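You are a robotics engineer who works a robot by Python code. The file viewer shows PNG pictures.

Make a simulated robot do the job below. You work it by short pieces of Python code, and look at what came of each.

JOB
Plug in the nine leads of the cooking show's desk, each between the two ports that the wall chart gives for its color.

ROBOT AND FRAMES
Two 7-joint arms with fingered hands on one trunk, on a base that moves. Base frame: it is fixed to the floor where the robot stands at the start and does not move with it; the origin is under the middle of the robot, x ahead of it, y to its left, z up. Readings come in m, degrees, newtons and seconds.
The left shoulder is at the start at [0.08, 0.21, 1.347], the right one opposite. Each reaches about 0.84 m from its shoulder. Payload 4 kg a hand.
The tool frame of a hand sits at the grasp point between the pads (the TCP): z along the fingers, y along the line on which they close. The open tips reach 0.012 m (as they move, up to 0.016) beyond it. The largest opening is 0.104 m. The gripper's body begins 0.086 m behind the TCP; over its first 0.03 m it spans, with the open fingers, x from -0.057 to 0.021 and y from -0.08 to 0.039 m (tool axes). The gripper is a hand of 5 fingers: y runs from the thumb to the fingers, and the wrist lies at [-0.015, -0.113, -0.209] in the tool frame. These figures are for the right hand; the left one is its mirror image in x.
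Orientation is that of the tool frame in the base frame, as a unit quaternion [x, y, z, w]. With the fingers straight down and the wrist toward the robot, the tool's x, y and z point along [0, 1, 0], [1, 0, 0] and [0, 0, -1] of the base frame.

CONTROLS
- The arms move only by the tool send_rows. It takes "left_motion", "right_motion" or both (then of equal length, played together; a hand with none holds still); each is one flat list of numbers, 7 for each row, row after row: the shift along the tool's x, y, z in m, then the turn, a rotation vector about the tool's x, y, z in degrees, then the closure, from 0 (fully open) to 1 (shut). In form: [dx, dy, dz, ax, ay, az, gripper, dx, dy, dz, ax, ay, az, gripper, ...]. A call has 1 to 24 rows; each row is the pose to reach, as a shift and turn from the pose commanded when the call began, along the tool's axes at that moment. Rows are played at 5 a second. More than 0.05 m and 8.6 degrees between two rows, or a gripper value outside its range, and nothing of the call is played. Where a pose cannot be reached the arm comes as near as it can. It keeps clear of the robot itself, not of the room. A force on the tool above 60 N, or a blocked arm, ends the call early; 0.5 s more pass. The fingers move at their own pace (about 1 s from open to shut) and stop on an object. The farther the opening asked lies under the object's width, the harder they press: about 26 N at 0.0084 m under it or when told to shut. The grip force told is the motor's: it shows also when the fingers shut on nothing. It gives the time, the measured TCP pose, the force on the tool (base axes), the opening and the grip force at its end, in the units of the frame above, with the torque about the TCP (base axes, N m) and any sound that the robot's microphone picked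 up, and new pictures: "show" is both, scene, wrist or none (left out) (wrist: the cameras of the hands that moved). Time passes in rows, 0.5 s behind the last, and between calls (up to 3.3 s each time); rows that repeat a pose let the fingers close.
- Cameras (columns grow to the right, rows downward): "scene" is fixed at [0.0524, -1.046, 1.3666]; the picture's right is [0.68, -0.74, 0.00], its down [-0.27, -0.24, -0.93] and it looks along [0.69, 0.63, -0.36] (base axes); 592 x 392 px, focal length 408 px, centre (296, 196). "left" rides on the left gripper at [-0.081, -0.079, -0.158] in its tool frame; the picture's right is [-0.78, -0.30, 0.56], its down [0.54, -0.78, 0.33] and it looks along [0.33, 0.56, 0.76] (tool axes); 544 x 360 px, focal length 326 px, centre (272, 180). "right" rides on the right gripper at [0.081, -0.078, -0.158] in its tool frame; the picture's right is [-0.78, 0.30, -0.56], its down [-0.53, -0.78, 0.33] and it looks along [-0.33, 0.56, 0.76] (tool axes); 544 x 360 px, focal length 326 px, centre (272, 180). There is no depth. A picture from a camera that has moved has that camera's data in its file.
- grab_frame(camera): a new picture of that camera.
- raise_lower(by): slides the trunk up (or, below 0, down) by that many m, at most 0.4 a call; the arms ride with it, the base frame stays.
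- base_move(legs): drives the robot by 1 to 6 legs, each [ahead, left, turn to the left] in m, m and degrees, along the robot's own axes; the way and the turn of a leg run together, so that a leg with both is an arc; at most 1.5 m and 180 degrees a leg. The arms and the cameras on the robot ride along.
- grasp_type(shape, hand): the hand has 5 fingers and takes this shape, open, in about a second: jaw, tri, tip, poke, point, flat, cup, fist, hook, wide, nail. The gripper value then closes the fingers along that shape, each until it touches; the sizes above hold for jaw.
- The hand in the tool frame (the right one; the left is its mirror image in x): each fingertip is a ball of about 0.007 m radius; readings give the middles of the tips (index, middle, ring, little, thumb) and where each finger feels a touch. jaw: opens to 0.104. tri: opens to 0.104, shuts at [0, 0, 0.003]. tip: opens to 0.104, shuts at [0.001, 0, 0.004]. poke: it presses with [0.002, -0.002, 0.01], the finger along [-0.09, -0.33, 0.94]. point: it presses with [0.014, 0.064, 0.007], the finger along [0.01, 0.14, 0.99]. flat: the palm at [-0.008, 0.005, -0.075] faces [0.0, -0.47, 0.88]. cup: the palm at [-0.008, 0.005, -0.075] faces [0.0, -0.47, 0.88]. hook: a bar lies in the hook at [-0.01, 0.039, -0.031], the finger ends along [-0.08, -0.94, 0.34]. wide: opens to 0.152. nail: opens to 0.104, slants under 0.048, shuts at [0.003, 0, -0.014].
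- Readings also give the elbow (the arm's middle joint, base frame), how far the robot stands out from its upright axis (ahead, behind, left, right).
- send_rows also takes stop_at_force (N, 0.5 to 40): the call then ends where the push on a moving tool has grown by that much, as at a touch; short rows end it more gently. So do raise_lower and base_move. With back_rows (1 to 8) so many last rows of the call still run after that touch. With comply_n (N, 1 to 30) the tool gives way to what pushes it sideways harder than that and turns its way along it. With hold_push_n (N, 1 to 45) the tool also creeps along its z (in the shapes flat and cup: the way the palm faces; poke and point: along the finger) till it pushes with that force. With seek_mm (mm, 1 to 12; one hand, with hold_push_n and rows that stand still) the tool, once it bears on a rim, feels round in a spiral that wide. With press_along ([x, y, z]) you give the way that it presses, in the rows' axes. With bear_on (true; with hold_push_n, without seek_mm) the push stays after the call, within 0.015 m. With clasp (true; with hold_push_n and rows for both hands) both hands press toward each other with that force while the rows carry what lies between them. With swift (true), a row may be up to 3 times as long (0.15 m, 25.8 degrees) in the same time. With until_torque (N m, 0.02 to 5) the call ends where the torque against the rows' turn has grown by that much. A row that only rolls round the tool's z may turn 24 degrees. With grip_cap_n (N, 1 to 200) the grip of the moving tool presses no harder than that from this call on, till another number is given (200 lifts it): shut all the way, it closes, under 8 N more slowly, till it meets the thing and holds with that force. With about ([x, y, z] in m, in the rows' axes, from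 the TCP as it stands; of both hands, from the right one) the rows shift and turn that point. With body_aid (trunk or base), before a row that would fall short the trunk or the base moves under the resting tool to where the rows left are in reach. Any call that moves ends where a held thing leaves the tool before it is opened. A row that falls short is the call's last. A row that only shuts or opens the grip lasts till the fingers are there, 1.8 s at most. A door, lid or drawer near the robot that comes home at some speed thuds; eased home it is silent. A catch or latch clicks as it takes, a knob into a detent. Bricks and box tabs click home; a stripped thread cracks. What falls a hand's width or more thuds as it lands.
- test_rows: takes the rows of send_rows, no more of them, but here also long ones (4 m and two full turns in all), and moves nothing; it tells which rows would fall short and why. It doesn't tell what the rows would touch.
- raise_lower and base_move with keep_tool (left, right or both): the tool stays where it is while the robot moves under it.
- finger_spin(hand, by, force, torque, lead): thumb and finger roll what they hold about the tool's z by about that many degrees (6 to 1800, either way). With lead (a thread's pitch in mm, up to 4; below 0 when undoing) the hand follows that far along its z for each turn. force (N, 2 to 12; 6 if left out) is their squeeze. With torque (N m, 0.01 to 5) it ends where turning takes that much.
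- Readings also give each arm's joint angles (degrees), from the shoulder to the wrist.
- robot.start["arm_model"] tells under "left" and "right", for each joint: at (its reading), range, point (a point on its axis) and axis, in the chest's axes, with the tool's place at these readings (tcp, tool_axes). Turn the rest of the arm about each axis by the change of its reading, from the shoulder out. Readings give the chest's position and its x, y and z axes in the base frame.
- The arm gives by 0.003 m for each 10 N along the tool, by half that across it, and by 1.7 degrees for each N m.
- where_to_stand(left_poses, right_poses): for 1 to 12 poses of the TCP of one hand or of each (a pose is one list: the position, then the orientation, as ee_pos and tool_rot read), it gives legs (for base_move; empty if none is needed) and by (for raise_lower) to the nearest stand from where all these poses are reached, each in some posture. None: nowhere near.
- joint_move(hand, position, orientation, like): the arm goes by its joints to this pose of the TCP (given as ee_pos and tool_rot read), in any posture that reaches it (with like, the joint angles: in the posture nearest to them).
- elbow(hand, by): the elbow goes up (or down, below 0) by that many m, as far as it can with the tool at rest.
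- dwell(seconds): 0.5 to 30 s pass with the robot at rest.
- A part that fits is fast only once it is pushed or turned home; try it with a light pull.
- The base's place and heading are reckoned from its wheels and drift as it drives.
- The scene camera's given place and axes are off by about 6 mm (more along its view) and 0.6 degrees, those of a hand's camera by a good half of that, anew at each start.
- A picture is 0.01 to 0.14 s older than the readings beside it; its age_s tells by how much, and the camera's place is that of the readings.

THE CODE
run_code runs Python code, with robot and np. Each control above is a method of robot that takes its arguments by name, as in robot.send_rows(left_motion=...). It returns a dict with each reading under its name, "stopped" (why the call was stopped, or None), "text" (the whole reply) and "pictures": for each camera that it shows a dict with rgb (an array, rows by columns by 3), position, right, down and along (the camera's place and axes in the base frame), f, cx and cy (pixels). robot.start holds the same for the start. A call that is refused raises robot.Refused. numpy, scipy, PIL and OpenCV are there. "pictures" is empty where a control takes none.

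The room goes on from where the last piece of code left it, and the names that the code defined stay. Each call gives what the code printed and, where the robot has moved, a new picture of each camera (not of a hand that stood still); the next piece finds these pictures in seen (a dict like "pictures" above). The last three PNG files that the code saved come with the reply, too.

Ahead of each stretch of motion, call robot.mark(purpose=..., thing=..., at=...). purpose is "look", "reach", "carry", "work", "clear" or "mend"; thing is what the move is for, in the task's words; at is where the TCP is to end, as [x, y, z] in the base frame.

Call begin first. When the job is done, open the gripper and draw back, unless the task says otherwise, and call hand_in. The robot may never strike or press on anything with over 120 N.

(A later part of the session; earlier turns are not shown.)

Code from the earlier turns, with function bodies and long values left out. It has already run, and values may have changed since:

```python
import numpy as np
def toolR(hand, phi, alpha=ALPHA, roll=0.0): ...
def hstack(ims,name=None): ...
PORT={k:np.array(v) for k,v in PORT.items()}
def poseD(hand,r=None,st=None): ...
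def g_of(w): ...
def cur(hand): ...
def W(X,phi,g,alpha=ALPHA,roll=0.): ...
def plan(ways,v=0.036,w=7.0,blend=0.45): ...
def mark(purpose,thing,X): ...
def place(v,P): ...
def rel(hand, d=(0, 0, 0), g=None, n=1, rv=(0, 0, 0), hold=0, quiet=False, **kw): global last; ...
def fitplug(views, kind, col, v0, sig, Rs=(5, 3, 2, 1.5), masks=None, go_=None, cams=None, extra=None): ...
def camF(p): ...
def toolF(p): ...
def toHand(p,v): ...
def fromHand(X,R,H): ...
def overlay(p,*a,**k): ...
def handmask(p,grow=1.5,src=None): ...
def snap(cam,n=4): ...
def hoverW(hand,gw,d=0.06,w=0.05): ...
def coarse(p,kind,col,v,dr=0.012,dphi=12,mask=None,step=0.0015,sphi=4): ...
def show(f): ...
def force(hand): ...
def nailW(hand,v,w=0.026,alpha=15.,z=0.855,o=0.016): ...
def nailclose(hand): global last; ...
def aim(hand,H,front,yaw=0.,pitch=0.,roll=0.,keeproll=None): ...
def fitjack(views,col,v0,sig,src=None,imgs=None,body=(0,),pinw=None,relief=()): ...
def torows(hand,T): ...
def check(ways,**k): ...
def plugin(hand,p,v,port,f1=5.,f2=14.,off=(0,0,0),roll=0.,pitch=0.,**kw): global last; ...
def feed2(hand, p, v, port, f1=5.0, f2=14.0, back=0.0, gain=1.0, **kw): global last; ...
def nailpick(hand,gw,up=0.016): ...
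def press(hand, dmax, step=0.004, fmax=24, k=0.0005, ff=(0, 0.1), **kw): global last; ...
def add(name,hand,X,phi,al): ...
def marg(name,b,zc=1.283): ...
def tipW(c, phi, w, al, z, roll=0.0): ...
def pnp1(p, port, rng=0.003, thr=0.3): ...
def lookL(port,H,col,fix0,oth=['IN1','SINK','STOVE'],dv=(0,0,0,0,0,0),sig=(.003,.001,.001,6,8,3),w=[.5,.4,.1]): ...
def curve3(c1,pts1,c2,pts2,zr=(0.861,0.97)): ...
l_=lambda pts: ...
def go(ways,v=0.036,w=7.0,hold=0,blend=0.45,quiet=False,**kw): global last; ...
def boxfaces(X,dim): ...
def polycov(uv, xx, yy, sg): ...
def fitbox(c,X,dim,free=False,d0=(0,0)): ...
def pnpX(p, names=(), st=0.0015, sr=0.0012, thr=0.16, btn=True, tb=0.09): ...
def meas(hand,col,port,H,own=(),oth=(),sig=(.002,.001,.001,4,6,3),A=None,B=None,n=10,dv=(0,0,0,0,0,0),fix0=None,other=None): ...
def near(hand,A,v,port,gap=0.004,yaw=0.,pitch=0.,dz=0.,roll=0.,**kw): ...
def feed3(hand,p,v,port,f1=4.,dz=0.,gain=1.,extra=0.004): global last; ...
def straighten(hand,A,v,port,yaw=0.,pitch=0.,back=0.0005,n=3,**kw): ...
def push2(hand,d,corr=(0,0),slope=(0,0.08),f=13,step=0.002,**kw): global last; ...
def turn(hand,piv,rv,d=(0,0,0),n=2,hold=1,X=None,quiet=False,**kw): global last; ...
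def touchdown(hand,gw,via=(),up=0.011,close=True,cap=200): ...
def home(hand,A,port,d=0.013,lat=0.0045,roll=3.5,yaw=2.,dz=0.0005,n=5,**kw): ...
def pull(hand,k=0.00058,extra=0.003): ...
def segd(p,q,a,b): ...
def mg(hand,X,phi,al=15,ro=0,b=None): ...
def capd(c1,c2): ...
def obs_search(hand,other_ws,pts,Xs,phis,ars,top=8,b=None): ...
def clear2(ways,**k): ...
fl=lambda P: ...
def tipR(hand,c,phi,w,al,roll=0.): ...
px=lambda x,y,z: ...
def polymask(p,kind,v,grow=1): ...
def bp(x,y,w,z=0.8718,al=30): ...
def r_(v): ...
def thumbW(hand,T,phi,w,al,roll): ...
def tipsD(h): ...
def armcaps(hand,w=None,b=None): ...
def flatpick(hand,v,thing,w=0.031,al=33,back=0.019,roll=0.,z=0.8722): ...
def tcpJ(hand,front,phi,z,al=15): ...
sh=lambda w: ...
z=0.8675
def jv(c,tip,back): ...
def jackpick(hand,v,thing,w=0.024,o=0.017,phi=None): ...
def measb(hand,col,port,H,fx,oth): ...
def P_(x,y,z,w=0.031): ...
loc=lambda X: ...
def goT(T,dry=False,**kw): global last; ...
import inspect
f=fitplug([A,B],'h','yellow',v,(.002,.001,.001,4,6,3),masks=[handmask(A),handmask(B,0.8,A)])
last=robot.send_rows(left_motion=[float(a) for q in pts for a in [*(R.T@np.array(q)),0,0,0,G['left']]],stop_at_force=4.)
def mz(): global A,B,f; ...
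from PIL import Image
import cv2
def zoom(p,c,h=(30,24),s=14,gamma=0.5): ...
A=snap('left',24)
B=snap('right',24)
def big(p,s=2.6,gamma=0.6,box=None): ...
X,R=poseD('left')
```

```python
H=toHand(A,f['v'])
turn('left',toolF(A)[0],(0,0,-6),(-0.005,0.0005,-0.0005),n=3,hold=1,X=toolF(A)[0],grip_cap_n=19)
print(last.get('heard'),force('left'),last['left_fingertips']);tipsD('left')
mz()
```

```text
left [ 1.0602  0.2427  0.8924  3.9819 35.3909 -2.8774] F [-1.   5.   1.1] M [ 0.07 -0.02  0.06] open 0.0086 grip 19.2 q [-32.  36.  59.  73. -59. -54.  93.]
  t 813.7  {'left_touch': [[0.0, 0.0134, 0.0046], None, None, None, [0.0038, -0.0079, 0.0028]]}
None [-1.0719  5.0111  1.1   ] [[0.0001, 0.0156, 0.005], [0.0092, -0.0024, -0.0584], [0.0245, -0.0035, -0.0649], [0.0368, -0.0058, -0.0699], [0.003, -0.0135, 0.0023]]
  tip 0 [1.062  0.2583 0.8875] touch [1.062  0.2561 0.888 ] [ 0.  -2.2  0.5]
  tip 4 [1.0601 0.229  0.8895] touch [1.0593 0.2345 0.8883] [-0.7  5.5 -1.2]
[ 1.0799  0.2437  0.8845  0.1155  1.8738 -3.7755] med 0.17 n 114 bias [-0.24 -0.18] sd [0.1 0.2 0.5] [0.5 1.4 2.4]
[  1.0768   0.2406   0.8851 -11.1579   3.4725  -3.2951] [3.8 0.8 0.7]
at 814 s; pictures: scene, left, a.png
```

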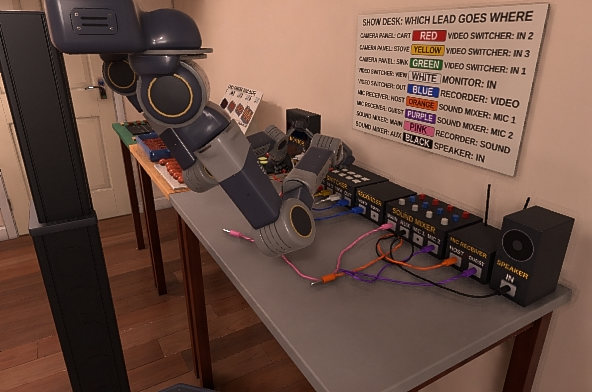

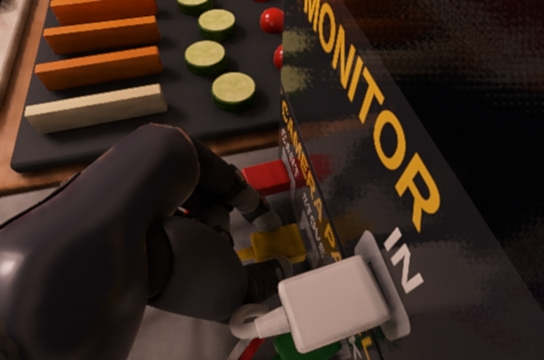

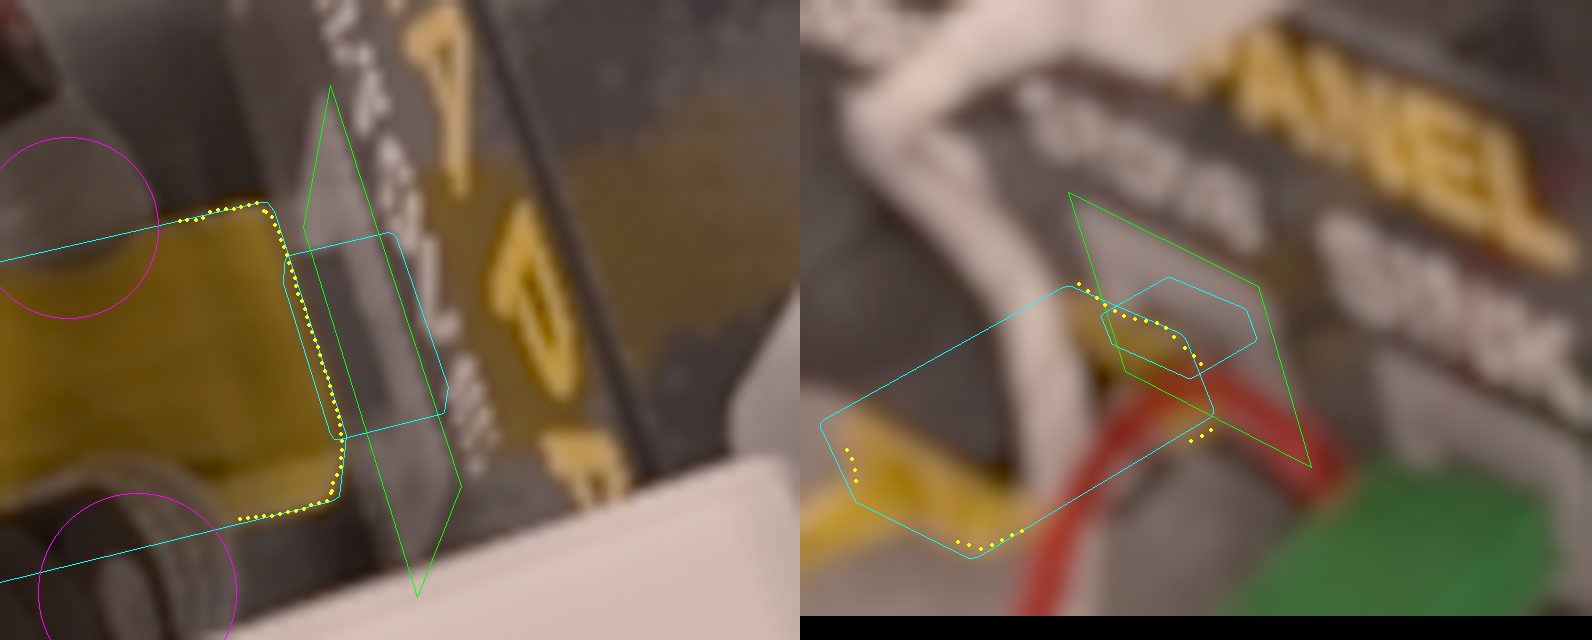

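```python
mark('work','yellow lead into STOVE',cur('left')+[0.008,0,0,0,0,0,0])
H=toHand(A,f['v'])
turn('left',toolF(A)[0],(0,0,-3),(0.0135,-0.001,0.0005),n=5,hold=0,X=toolF(A)[0],grip_cap_n=21)
print(last.get('heard'),force('left'),last['left_fingertips']);tipsD('left')
mz()
```

```text
left [ 1.0666  0.2435  0.8934  1.657  34.8494 -3.0649] F [-15.    5.8   1.1] M [0.1  0.08 0.19] open 0.0092 grip 20.7 q [-30.  37.  58.  71. -57. -53.  89.]
  t 815.0  {'left_touch': [[0.0008, 0.013, 0.0047], None, None, None, [0.0049, -0.0072, 0.0015]], 'heard': 'snap'}
snap [-15.1711   5.4515   1.1   ] [[-0.0001, 0.0175, 0.0044], [0.0092, -0.0024, -0.0584], [0.0245, -0.0035, -0.0649], [0.0368, -0.0058, -0.0699], [0.0066, -0.0121, 0.0024]]
  tip 0 [1.0687 0.2609 0.8889] touch [1.0682 0.2563 0.8884] [-0.4 -4.5 -0.5]
  tip 4 [1.0629 0.231  0.8883] touch [1.0636 0.236  0.8898] [0.7 5.  1.4]
[ 1.0835  0.2445  0.8825 -5.3358 -2.9795 -3.1772] med 0.13 n 120 bias [-0.49 -0.03] sd [0.1 0.2 0.4] [0.6 1.4 2.2]
[ 1.0865  0.2449  0.8841 -2.4768  1.177  -3.9081] [ 7.5  0.7 -2.1]
at 815 s; pictures: scene, left, a.png
```

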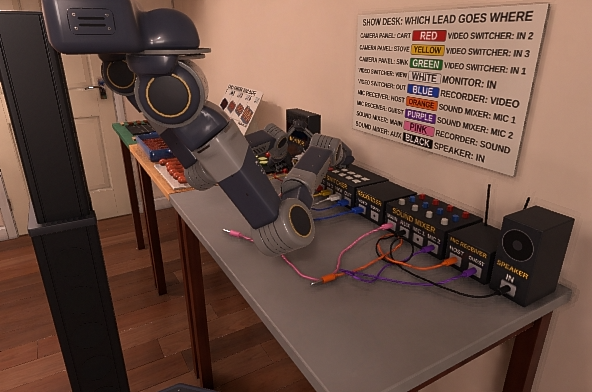

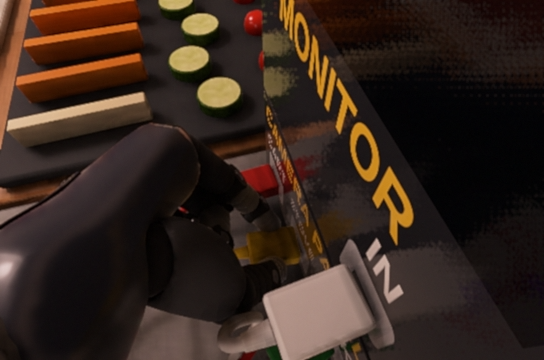

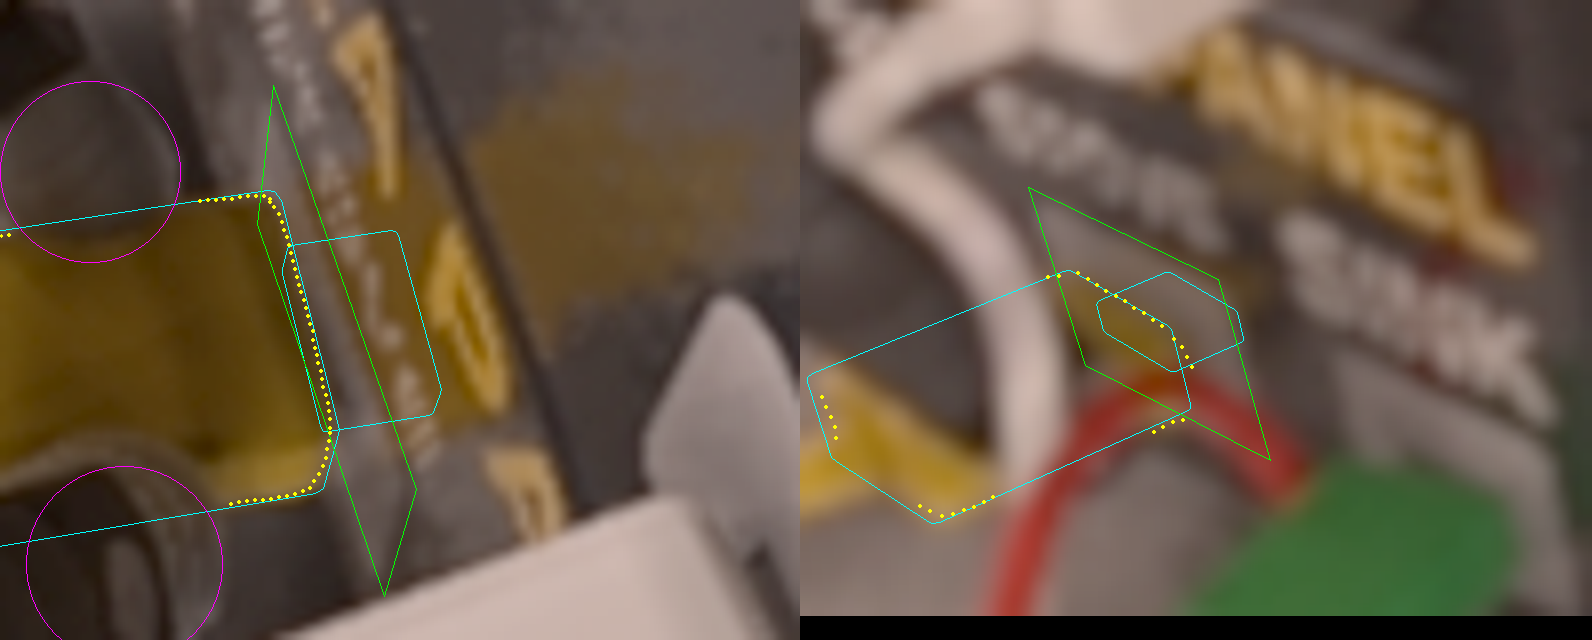

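```python
H=toHand(A,f['v'])
ok=pull('left');print(ok)
mz()
```

```text
pull from -15.2 to [ 3.2  4.1 -1.6] moved mm -2.8 None
True
[ 1.0837  0.2436  0.8825 -0.7035 -2.4185 -4.2853] med 0.19 n 111 bias [-0.48 -0.1 ] sd [0.1 0.2 0.5] [0.6 1.7 2.2]
[ 1.0802  0.2425  0.8826 -5.9608 -2.4231 -3.186 ] [ 7.6  0.5 -2.1]
at 816 s; pictures: scene, left, a.png
```

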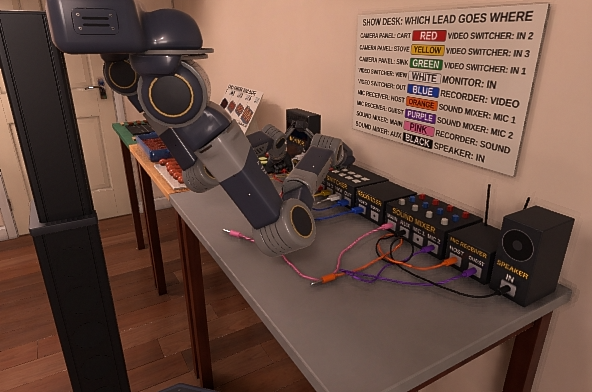

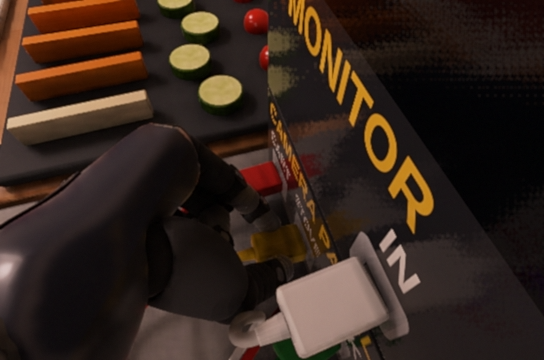

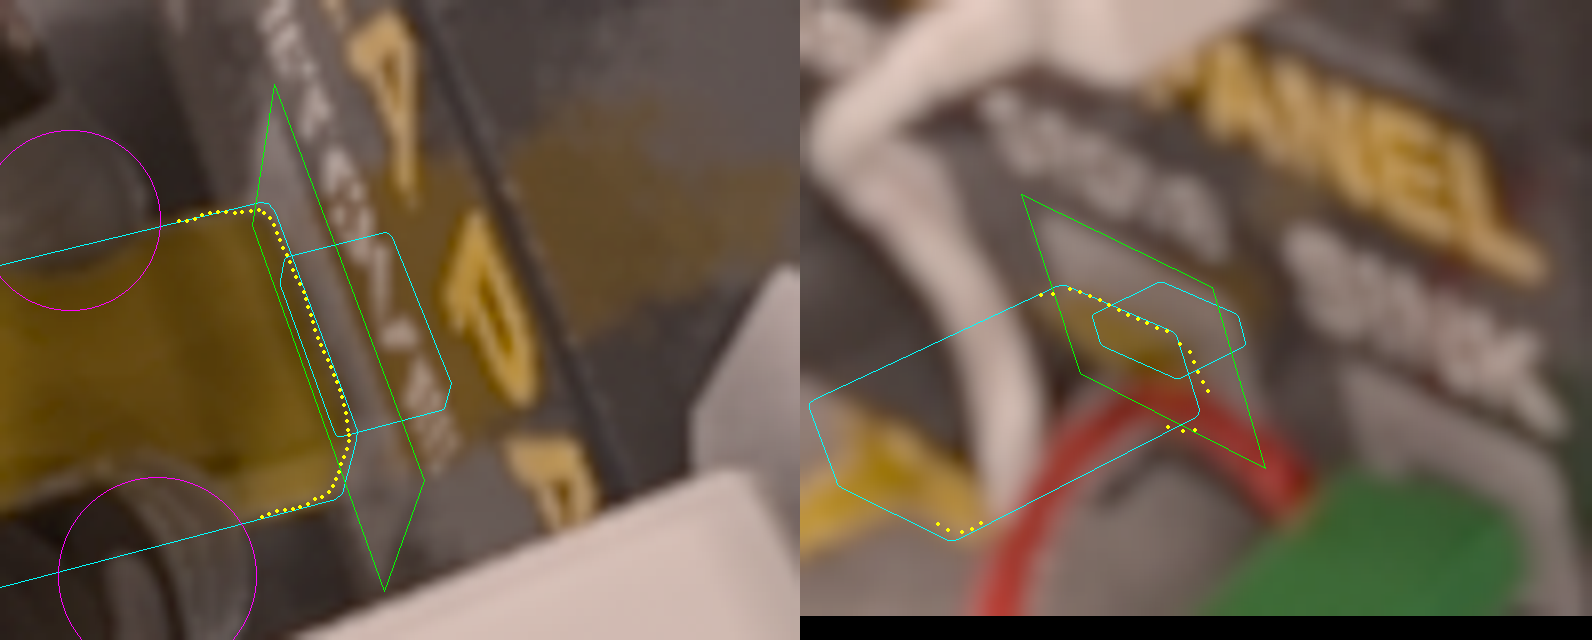

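```python
S=snap('scene',16)
big(S,s=6,gamma=0.7,box=(210,200,490,320)).save('a.png')
```

```text
at 816 s; pictures: a.png
```

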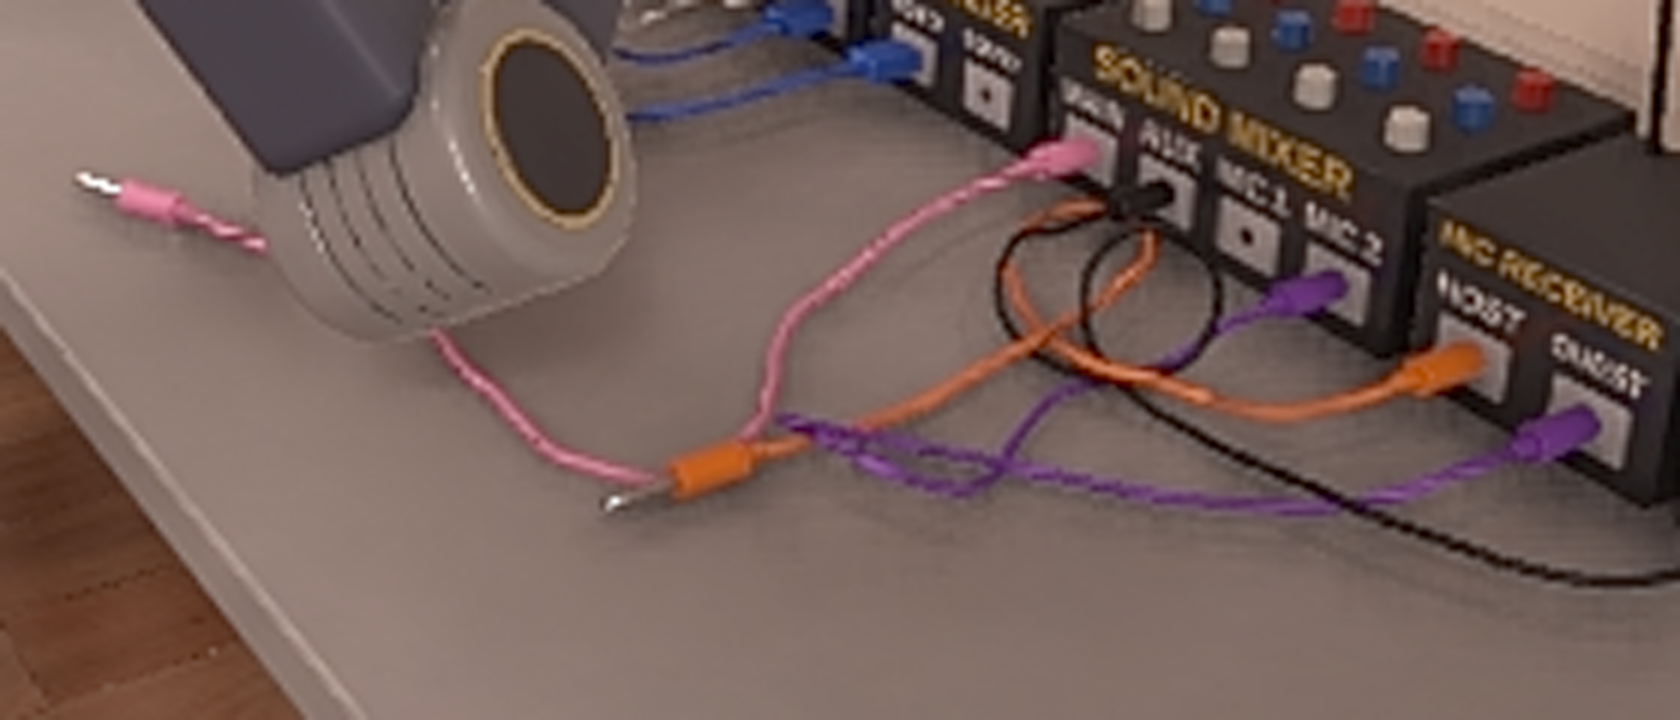

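```python
cS=camF(S);print(z)
vP=jv(cS,(223,229.7),(240.8,235.3));vO=jv(cS,(210+603/6,200+507/6),(210+752/6,200+455/6));print(np.round(vP,4),np.round(vO,4))
hP=hoverW('right',nailW('right',vP,w=0.024,o=0.017),0.06,0.024);print(np.round(hP,3))
cl=cur('left');cr=cur('right');print(np.round(cl,3),np.round(cr,3))
g0=g_of(0.028)
wl=[W((1.015,0.253,0.905),0,g0,35,0),W((0.97,0.24,0.97),-25,g0,35,3),W((0.98,0.14,1.02),-85,g0,36,10),W((1.03,0.06,1.0),-118,g0,36,15)]
wr=[W((0.96,-0.07,1.0),104,g_of(0.024),32,-14),W((0.86,-0.09,0.98),107,g_of(0.024),25,-7),W((0.76,-0.08,0.95),110,g_of(0.024),18,-2),hP]
ways={'left':wl,'right':wr}
print(check(ways));clear2(ways)
```

```text
0.8675
[  0.7037  -0.0556   0.8675 117.4263   0.       0.    ] [   0.7859   -0.3737    0.8675 -179.2021    0.        0.    ]
[  0.685  -0.07    0.909 117.426  15.      0.      0.769]
[ 1.064  0.242  0.894  0.863 35.423 -3.109  1.   ] [  1.028  -0.039   0.999 102.151  37.654 -19.838   0.798]
21 rows: ['every row is in reach']
True
arm-arm clearance cm [11, 13, 15, 18, 20, 21, 21, 21, 21, 21, 19, 18, 16, 14, 13, 12, 12, 12, 12, 12, 13]
at 816 s; pictures: scene
```

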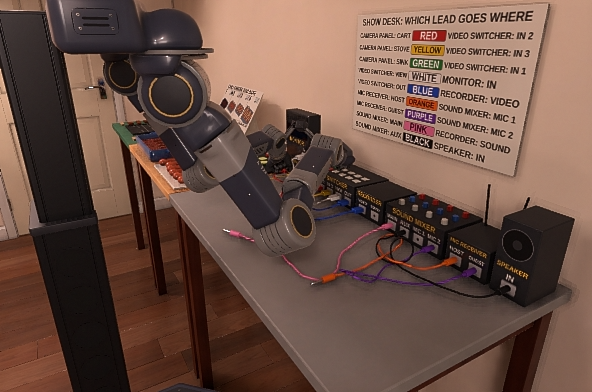

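```python
def boxd(caps,lo,hi):
    o=[]
    for c in caps:
        a,b,r=c[0],c[1],c[2];P=a[None]+(b-a)[None]*np.linspace(0,1,12)[:,None]
        o.append(np.linalg.norm(np.maximum(np.maximum(np.array(lo)-P,P-np.array(hi)),0),axis=1).min()-r)
    return np.array(o)
T,n=plan(ways)
for i in range(0,n,2): print(i,np.round(T['left'][i][:4],3),np.round(boxd(armcaps('left',T['left'][i]),(1.087,0.165,0.94),(1.13,0.32,1.112))*100,1))
```

```text
0 [1.056 0.244 0.896 0.719] [39.6 10.6  2.9  0.6  2.8]
2 [ 1.007  0.25   0.919 -5.66 ] [44.4 16.4  7.9  4.7  8.5]
4 [  0.983   0.242   0.952 -18.877] [46.9 20.8 10.2  7.  12.7]
6 [  0.975   0.226   0.972 -32.112] [47.6 23.  10.8  7.7 15.6]
8 [  0.974   0.206   0.987 -45.347] [46.9 23.9 10.6  7.7 17.5]
10 [  0.976   0.184   0.998 -58.583] [45.2 23.5  9.7  7.4 18.8]
12 [  0.979   0.161   1.007 -71.814] [43.  22.1  8.5  6.9 18.4]
14 [  0.987   0.136   1.013 -85.034] [40.6 19.4  6.8  6.1 16.8]
16 [  1.      0.108   1.012 -98.234] [38.2 15.2  4.4  5.1 14.1]
18 [   1.02     0.076    1.004 -111.412] [35.2  9.7  1.9  2.9 10.2]
20 [   1.03    0.06    1.   -118.  ] [33.4  6.7  1.3  2.5  8.1]
at 816 s; pictures: none, as the robot has not moved
```

```python
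mark('clear','yellow lead',W((1.022,0.048,1.0),-118,g0))
rel('left',(0,0.003,0),g=g0,quiet=True);print(last.get('heard'),last['left_opening'],force('left'))
wl[-1]=W((1.022,0.048,1.0),-118,g0,36,15)
ways={'left':wl,'right':wr}
mark('reach','pink lead plug',hP)
if check(ways):
    go(ways,w=8,hold=1,grip_cap_n=200)
A=snap('right',10);B=snap('left',10)
v=coarse(A,'j','pink',vP,dr=0.015);print(np.round(v,4))
f=fitjack([A],'pink',v,[.003,.003,.0003,6,.5,.01],relief=(0,));show(f)
hstack([overlay(A,[('j',f['v'])],center=place(f['v'],np.array([0,0,0.])),half=(90,60),s=6,pts=np.concatenate([f['pts'][0],f['cpts'][0]]),gamma=0.6)],'a.png')
```

```text
None 0.0292 [-0.0262  0.4115  0.2   ]
20 rows: ['every row is in reach']
left [   1.0237    0.05      1.0008 -118.2243   36.2224   14.7609] F [0.6 0.1 0.5] M [0.06 0.03 0.01] open 0.0297 grip 0.0 q [ -4.  42.  40.  69.  38. -99. -40.]
right [  0.6851  -0.0713   0.908  117.5958  15.0209   0.1651] F [-0.1 -0.1 -0.2] M [ 0.04 -0.03 -0.02] open 0.0227 grip 0.1 q [ 17. -40. -47. 126.  -8. -61.  -8.]
  t 822.2  
[  0.7022  -0.0556   0.8675 117.4263   0.       0.    ]
[  0.703   -0.0562   0.8675 117.9904  -0.0068   0.    ] med 0.08 n 98 bias [0.89] sd [0.2 0.2 0.3] [0.3 0.5 0. ]
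at 822 s; pictures: scene, right, left, a.png
```

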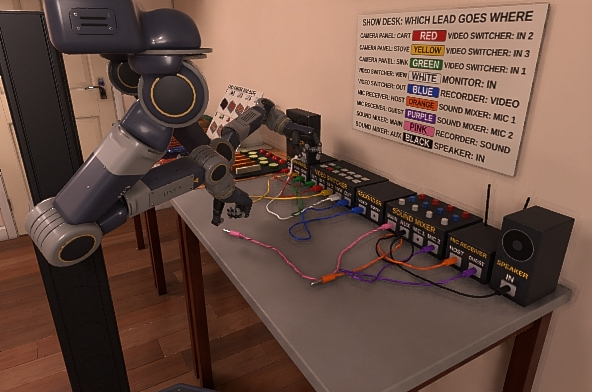

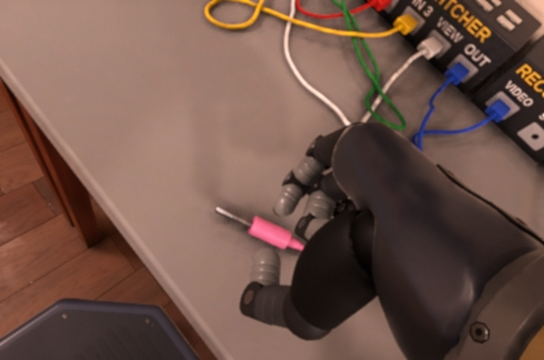

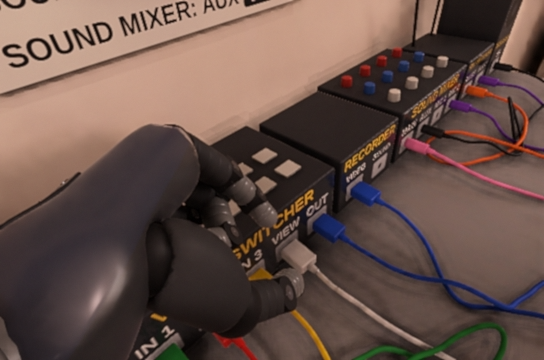

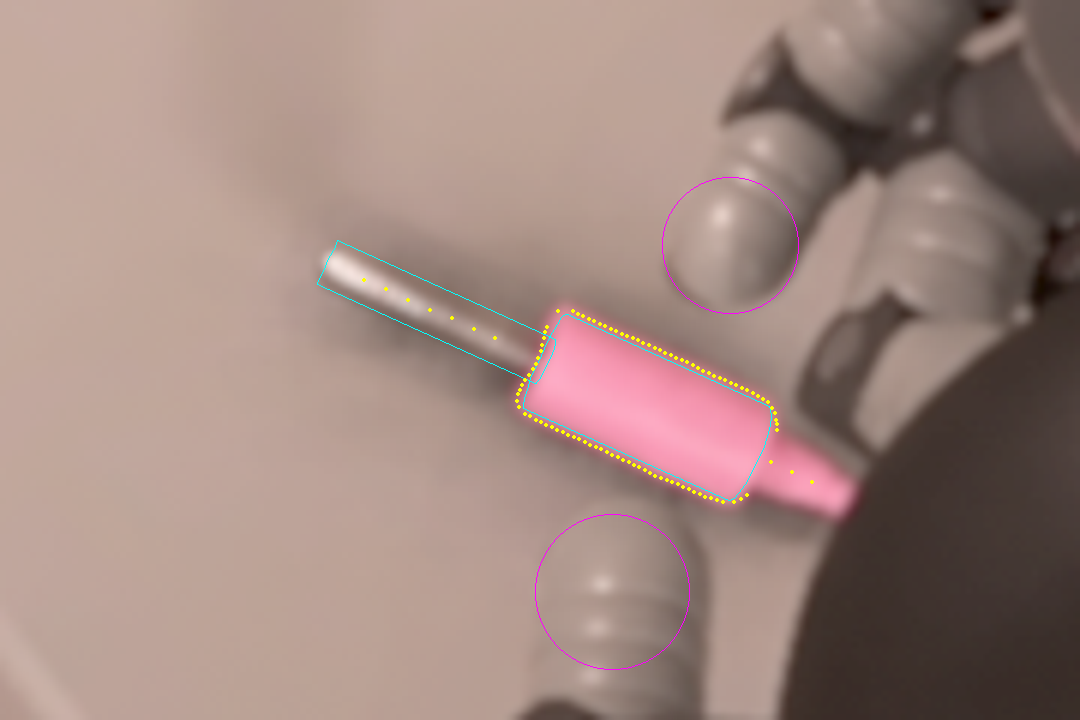

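```python
vP=f['v'].copy()
ok=jackpick('right',vP,'pink lead plug',w=0.024,o=0.0175)
if ok: nailclose('right')
A=snap('right',10)
f=fitjack([A],'pink',vP,[.003,.003,.001,6,3,.01],relief=(0,));show(f)
hstack([overlay(A,[('j',f['v'])],center=place(f['v'],np.array([0,0,0.])),half=(90,60),s=6,pts=np.concatenate([f['pts'][0],f['cpts'][0]]),gamma=0.6)],'a.png')
```

```text
4 rows: ['every row is in reach']
right [  0.71    -0.0706   0.8535 117.9609  14.9984  -0.2087] F [-0.7  0.4  0.3] M [0.   0.02 0.  ] open 0.0238 grip 0.0 q [ 18. -34. -41. 115.   0. -55. -12.]
  t 825.8 stopped in row 8 (right hand): the force on the tool changed by as much as was asked; the commanded pose now lies on the row's line, as far along as the tool got {'right_touch': [[-0.002, 0.0144, -0.0069], None, None, None, [-0.0015, -0.0216, -0.0068]]}
  tip 0 [ 0.7277 -0.0636  0.8669] touch [ 0.7245 -0.0671  0.8597] [-3.3 -3.6 -7.2]
  tip 4 [ 0.6928 -0.0816  0.8683] touch [ 0.6924 -0.0836  0.8596] [-0.4 -1.9 -8.7]
right [  0.7109  -0.0704   0.8521 117.9398  14.9841  -0.3688] F [-0.1 -1.2  2.4] M [-0.03 -0.04  0.  ] open 0.0093 grip 5.8 q [ 18. -34. -41. 115.   0. -54. -12.]
  t 828.0  {'left_mean force': [0.0, -0.18, 0.13], 'right_mean force': [-0.37, -0.1, 2.63], 'right_touch': [[0.0015, 0.0083, -0.0123], None, None, None, [0.0036, -0.0084, -0.0146]]}
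  tips [0.0042, 0.0112, -0.0139] [0.003, -0.013, -0.015]
[  0.7021  -0.0563   0.8672 118.2389  -1.1764   0.    ] med 0.17 n 63 bias [0.84] sd [0.5 0.2 1. ] [1.2 2.3 0. ]
at 828 s; pictures: scene, right, a.png
```

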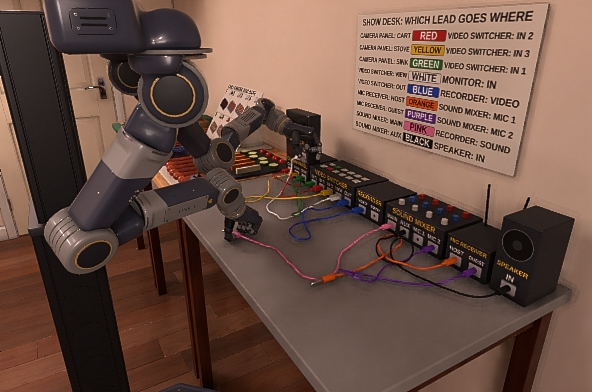

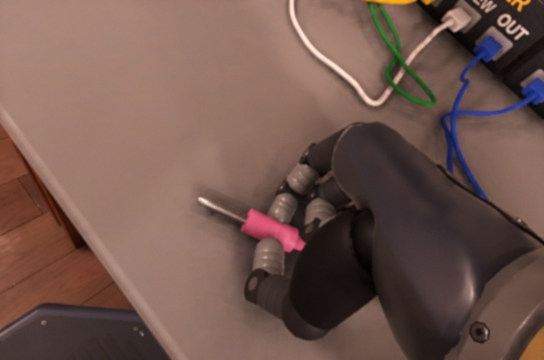

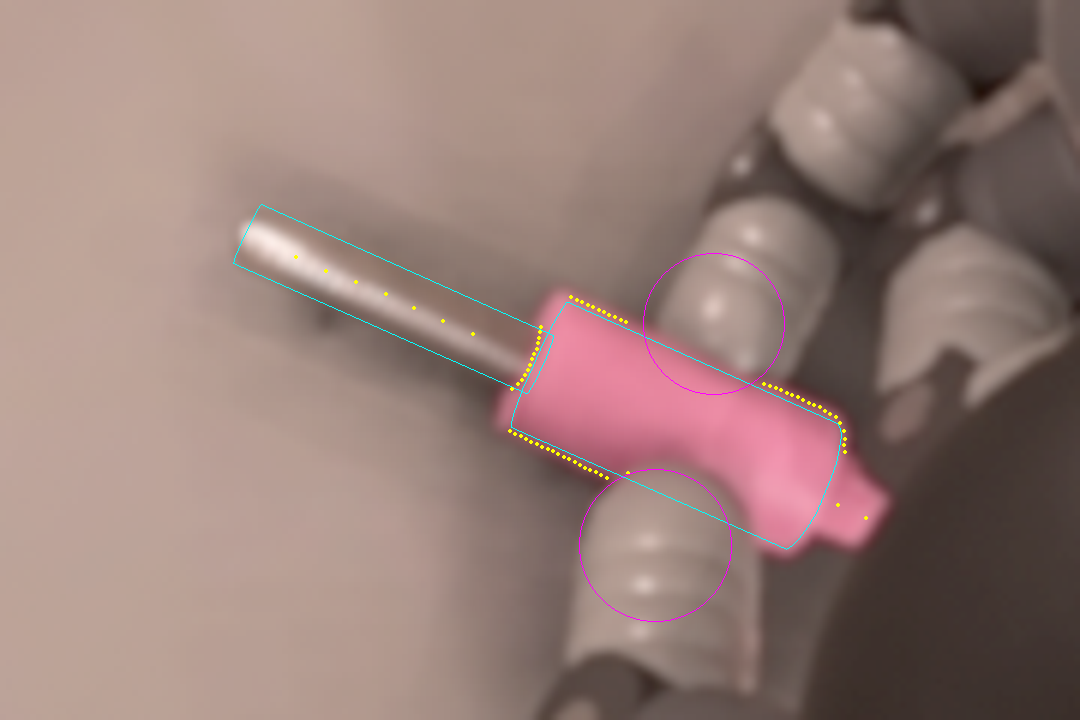

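```python
vv=f['v'].copy();vv[4]=0;vv[2]=0.8675
H=toHand(A,vv)
wo=aim('right',H,PORT['SOUND']-[0.044,0,0],keeproll=8);print(np.round(wo,4))
c0=cur('right')
ways={'right':[c0+[0,0,0.03,0,0,0,0],W((0.79,-0.11,0.97),85,1,15,0),W((0.93,-0.18,1.02),35,1,15,3),W((0.99,wo[1],0.96),wo[3]+4,1,wo[4],wo[5]),wo+[-0.012,0,0.012,0,0,0,0],wo]}
ok=check(ways);clear2(ways)
```

```text
[ 1.0258 -0.1943  0.869  -0.1847 14.9104  8.      1.    ]
22 rows: ['every row is in reach']
arm-arm clearance cm [8, 7, 6, 6, 6, 6, 7, 9, 10, 12, 14, 14, 13, 12, 11, 10, 10, 10, 10, 11, 10, 9]
at 828 s; pictures: scene
```

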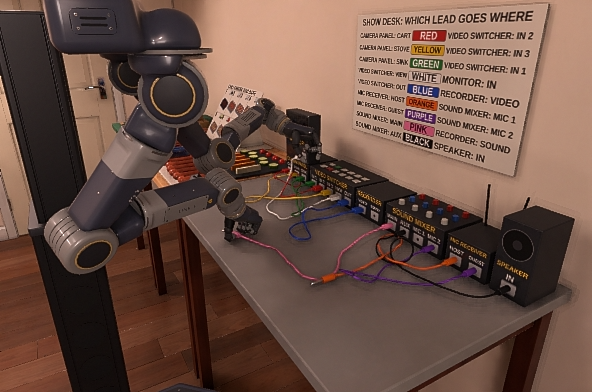

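```python
mark('carry','pink lead to SOUND',wo)
go(ways,w=8,hold=2,grip_cap_n=200)
A,B,f=meas('right','pink','SOUND',H,own=['SOUND'],oth=['SOUND'])
```

```text
right [ 1.0264 -0.1915  0.8685 -0.1234 14.8308  8.0665] F [-0.7  0.6 -0.1] M [-0.    0.01  0.01] open 0.0065 grip 11.5 q [-45.  45.  41.  54. -59. -86. 110.]
  t 835.5  {'left_mean force': [0.01, -0.06, 0.2], 'right_mean force': [0.2, 0.25, 0.08], 'right_touch': [[0.0038, 0.0059, -0.013], None, None, None, [0.0027, -0.0078, -0.0145]]}
pnpX right [] fix [0. 0. 0.] [0. 0. 0.] res []
pnpX left ['SOUND'] fix [ 0.   0.4 -0.5] [0.01 0.   0.  ] res [0.01]
[-0.1 -0.3 -0.  -0.1 -0.  -0.   0.3 -0.1 -0.  -0.1 -0.   0.6  0.1 -0.  -0. ]
[ 1.0443 -0.1914  0.8853  2.2412  4.2713  8.2581] med 0.13 n 64 bias [0.57] sd [0.2 0.2 0.3] [0.4 0.8 0. ]
pred [ 1.043  -0.1932  0.8837  0.039  -0.115   8.2581]  tip-port mm [-10.9   5.2   3.3]
at 836 s; pictures: scene, right, a.png
```

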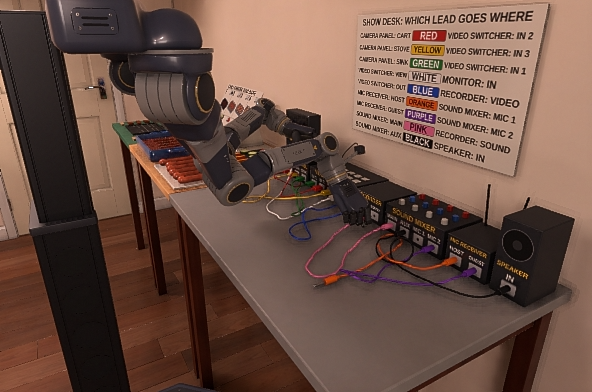

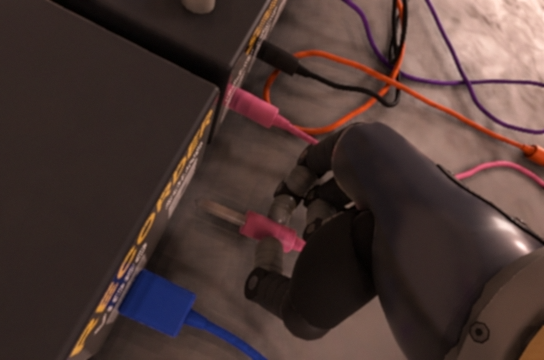

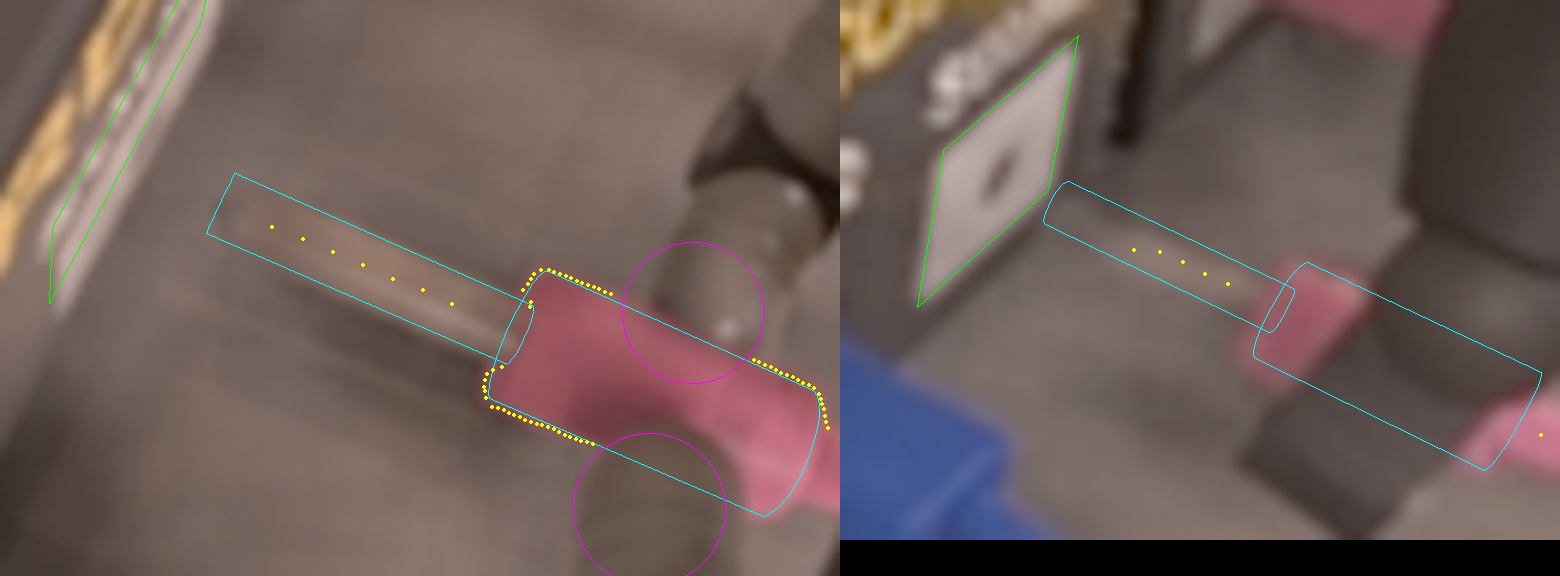

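```python
for thr in (0.3,0.5):
    A2=dict(A);A2.pop('fix');pnpX(A2,['SOUND'],thr=thr,btn=False)
hstack([overlay(A,[('j',f['v'])],center=PORT['SOUND']-[0.012,0,0],half=(60,45),s=8,pts=None,ports=['SOUND'],gamma=0.6),zoom(B,place(f['v'],np.array([0.005,0,0])),(40,30),12,0.6)],'a.png')
```

```text
pnpX right [] fix [0. 0. 0.] [0. 0. 0.] res []
pnpX right [] fix [0. 0. 0.] [0. 0. 0.] res []
at 836 s; pictures: a.png
```

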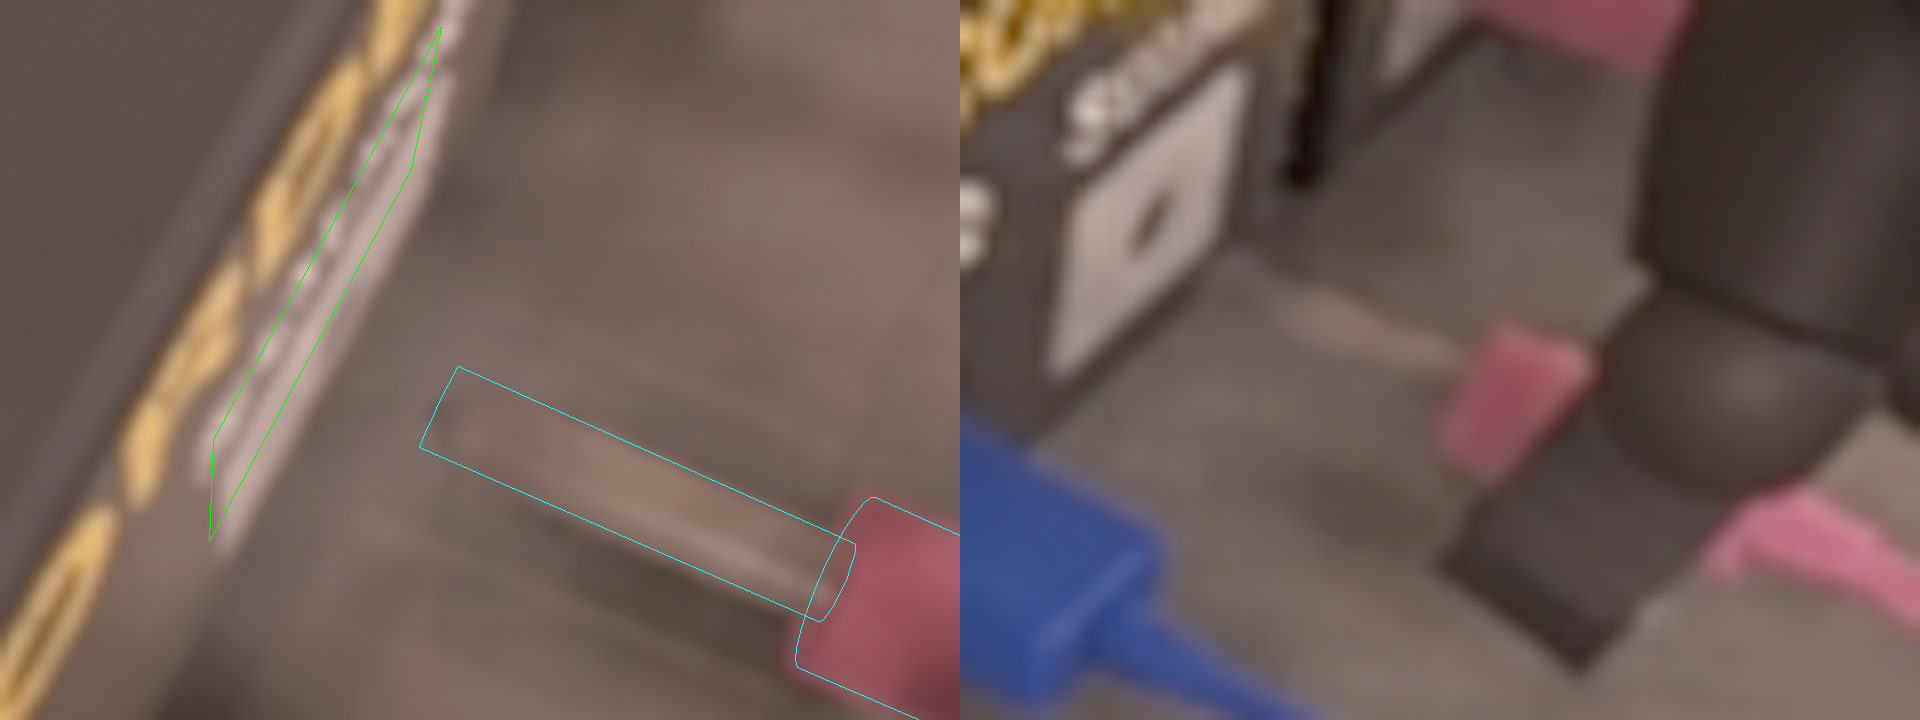

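```python
A['fix']=(np.array([0.0016,-0.0009,0]),np.eye(3));fxR=A['fix']
v=fromHand(*toolF(A),H)
f=fitjack([A,B],'pink',v,[.002,.001,.001,6,6,.01],relief=(1,));show(f);print(np.round((f['tip']-PORT['SOUND'])*1e3,1))
g=fitplug([A,B],'j','pink',v,(.003,.002,.002,5,5,.01),Rs=(4,2.5,1.5),masks=[handmask(A,1.5,A),handmask(B,0.3,A)]);show(g);print(np.round((place(g['v'],np.array([.03,0,0]))-PORT['SOUND'])*1e3,1))
f2=fitjack([A,B],'pink',v,[.002,.001,.001,6,6,.01],relief=(1,),body=(0,1));show(f2);print(np.round((f2['tip']-PORT['SOUND'])*1e3,1))
cen=place(f['v'],np.array([0.0,0,0]))
hstack([overlay(B,[('j',q['v'])],center=cen,half=(40,26),s=8,pts=None,ports=['SOUND'],gamma=0.55) for q in (f,g,f2)],'a.png')
hstack([overlay(A,[('j',f2['v'])],center=PORT['SOUND']-[0.025,0,0],half=(80,55),s=7,pts=None,ports=['SOUND'],gamma=0.6)],'b.png')
```

```text
[ 1.0443 -0.1927  0.8843  2.2672  4.1557  8.2581] med 0.21 n 63 bias [0.52] sd [0.2 0.2 0.3] [0.4 0.8 0. ]
[-10.8   3.9   2.2]
[ 1.0448 -0.1931  0.8828  0.0686 -2.5157  8.2581] med 0.18 n 84 bias [0.56 0.51] sd [0.2 0.2 0.6] [1.  2.2 0. ]
[-10.2   2.4  -2.7]
[ 1.0444 -0.1927  0.8842  2.1541  3.9625  8.2581] med 0.28 n 87 bias [0.53 0.65] sd [0.2 0.2 0.3] [0.4 0.8 0. ]
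[-10.7   3.9   2.1]
at 836 s; pictures: a.png, b.png
```

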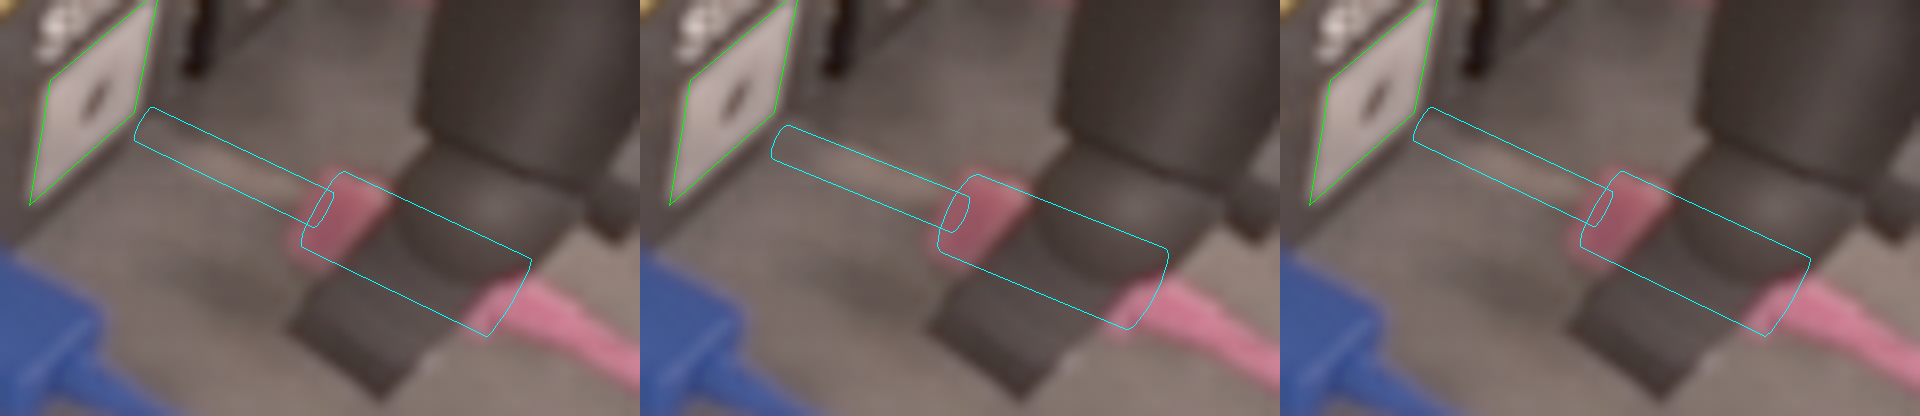

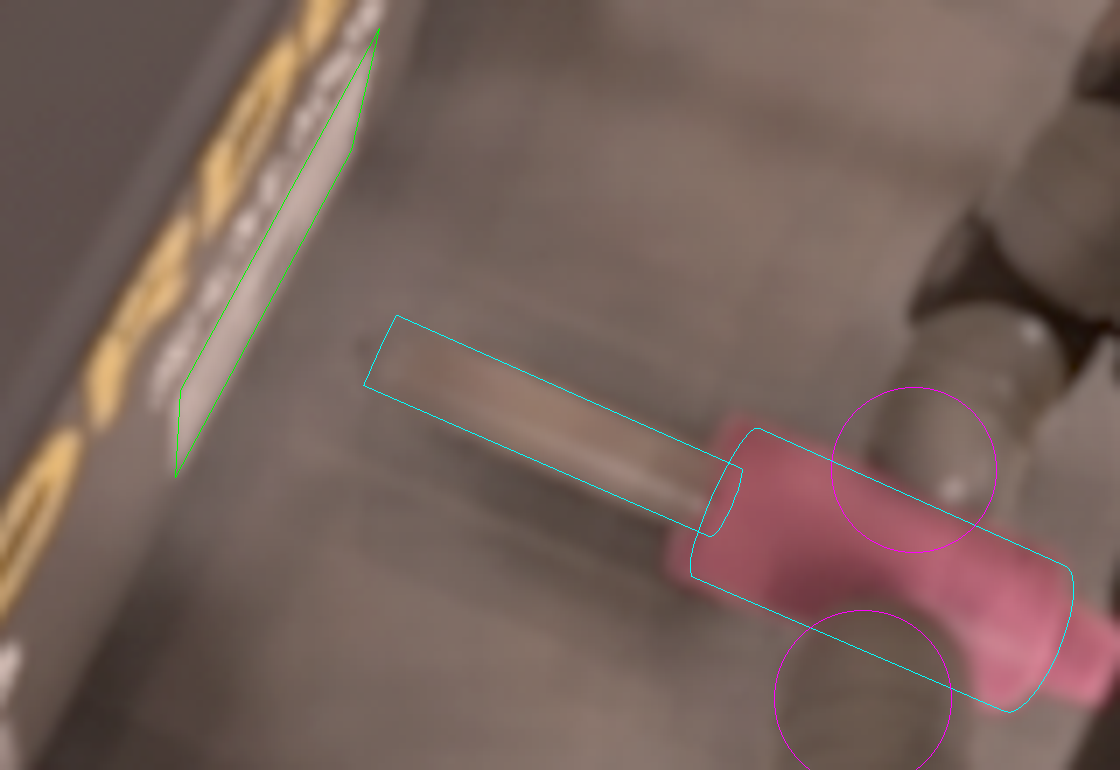

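```python
vm=0.45*f['v']+0.55*g['v'];vm[0]=1.0452
mark('work','pink lead into SOUND',cur('right')+[0.04,0,0,0,0,0,0])
H=near('right',A,vm,'SOUND',gap=0.004,yaw=0.5,pitch=0.5,roll=vm[5])
A=snap('right',16);B=snap('left',16);pnpX(B,['SOUND'],thr=0.3,btn=False);A['fix']=fxR
v=fromHand(*toolF(A),H);print(np.round(v,4))
def view2(v,port):
    hstack([overlay(A,[('j',v)],center=PORT[port]-[0.02,0,0],half=(70,50),s=7,pts=None,ports=[port],gamma=0.6),zoom(B,PORT[port]-[0.012,0,0],(30,22),16,0.6)],'a.png')
    hstack([overlay(B,[('j',v)],center=PORT[port]-[0.02,0,0],half=(40,26),s=16,pts=None,ports=[port],gamma=0.55)],'b.png')
view2(v,'SOUND')
```

```text
right [ 1.0332 -0.1948  0.8688 -0.617  14.7068  8.0009] F [-0.6 -0.2 -0.2] M [-0.    0.01  0.01] open 0.0065 grip 11.9 q [-44.  46.  41.  52. -60. -86. 110.]
  t 836.4  {'right_touch': [[0.0046, 0.0063, -0.0127], None, None, None, [0.0029, -0.0074, -0.0142]]}
pnpX left ['SOUND'] fix [ 0.   0.5 -0.6] [0.01 0.   0.  ] res [0.02]
[ 1.0512 -0.1934  0.8833  0.6222  0.4782  8.2828]
at 836 s; pictures: scene, right, a.png, b.png
```

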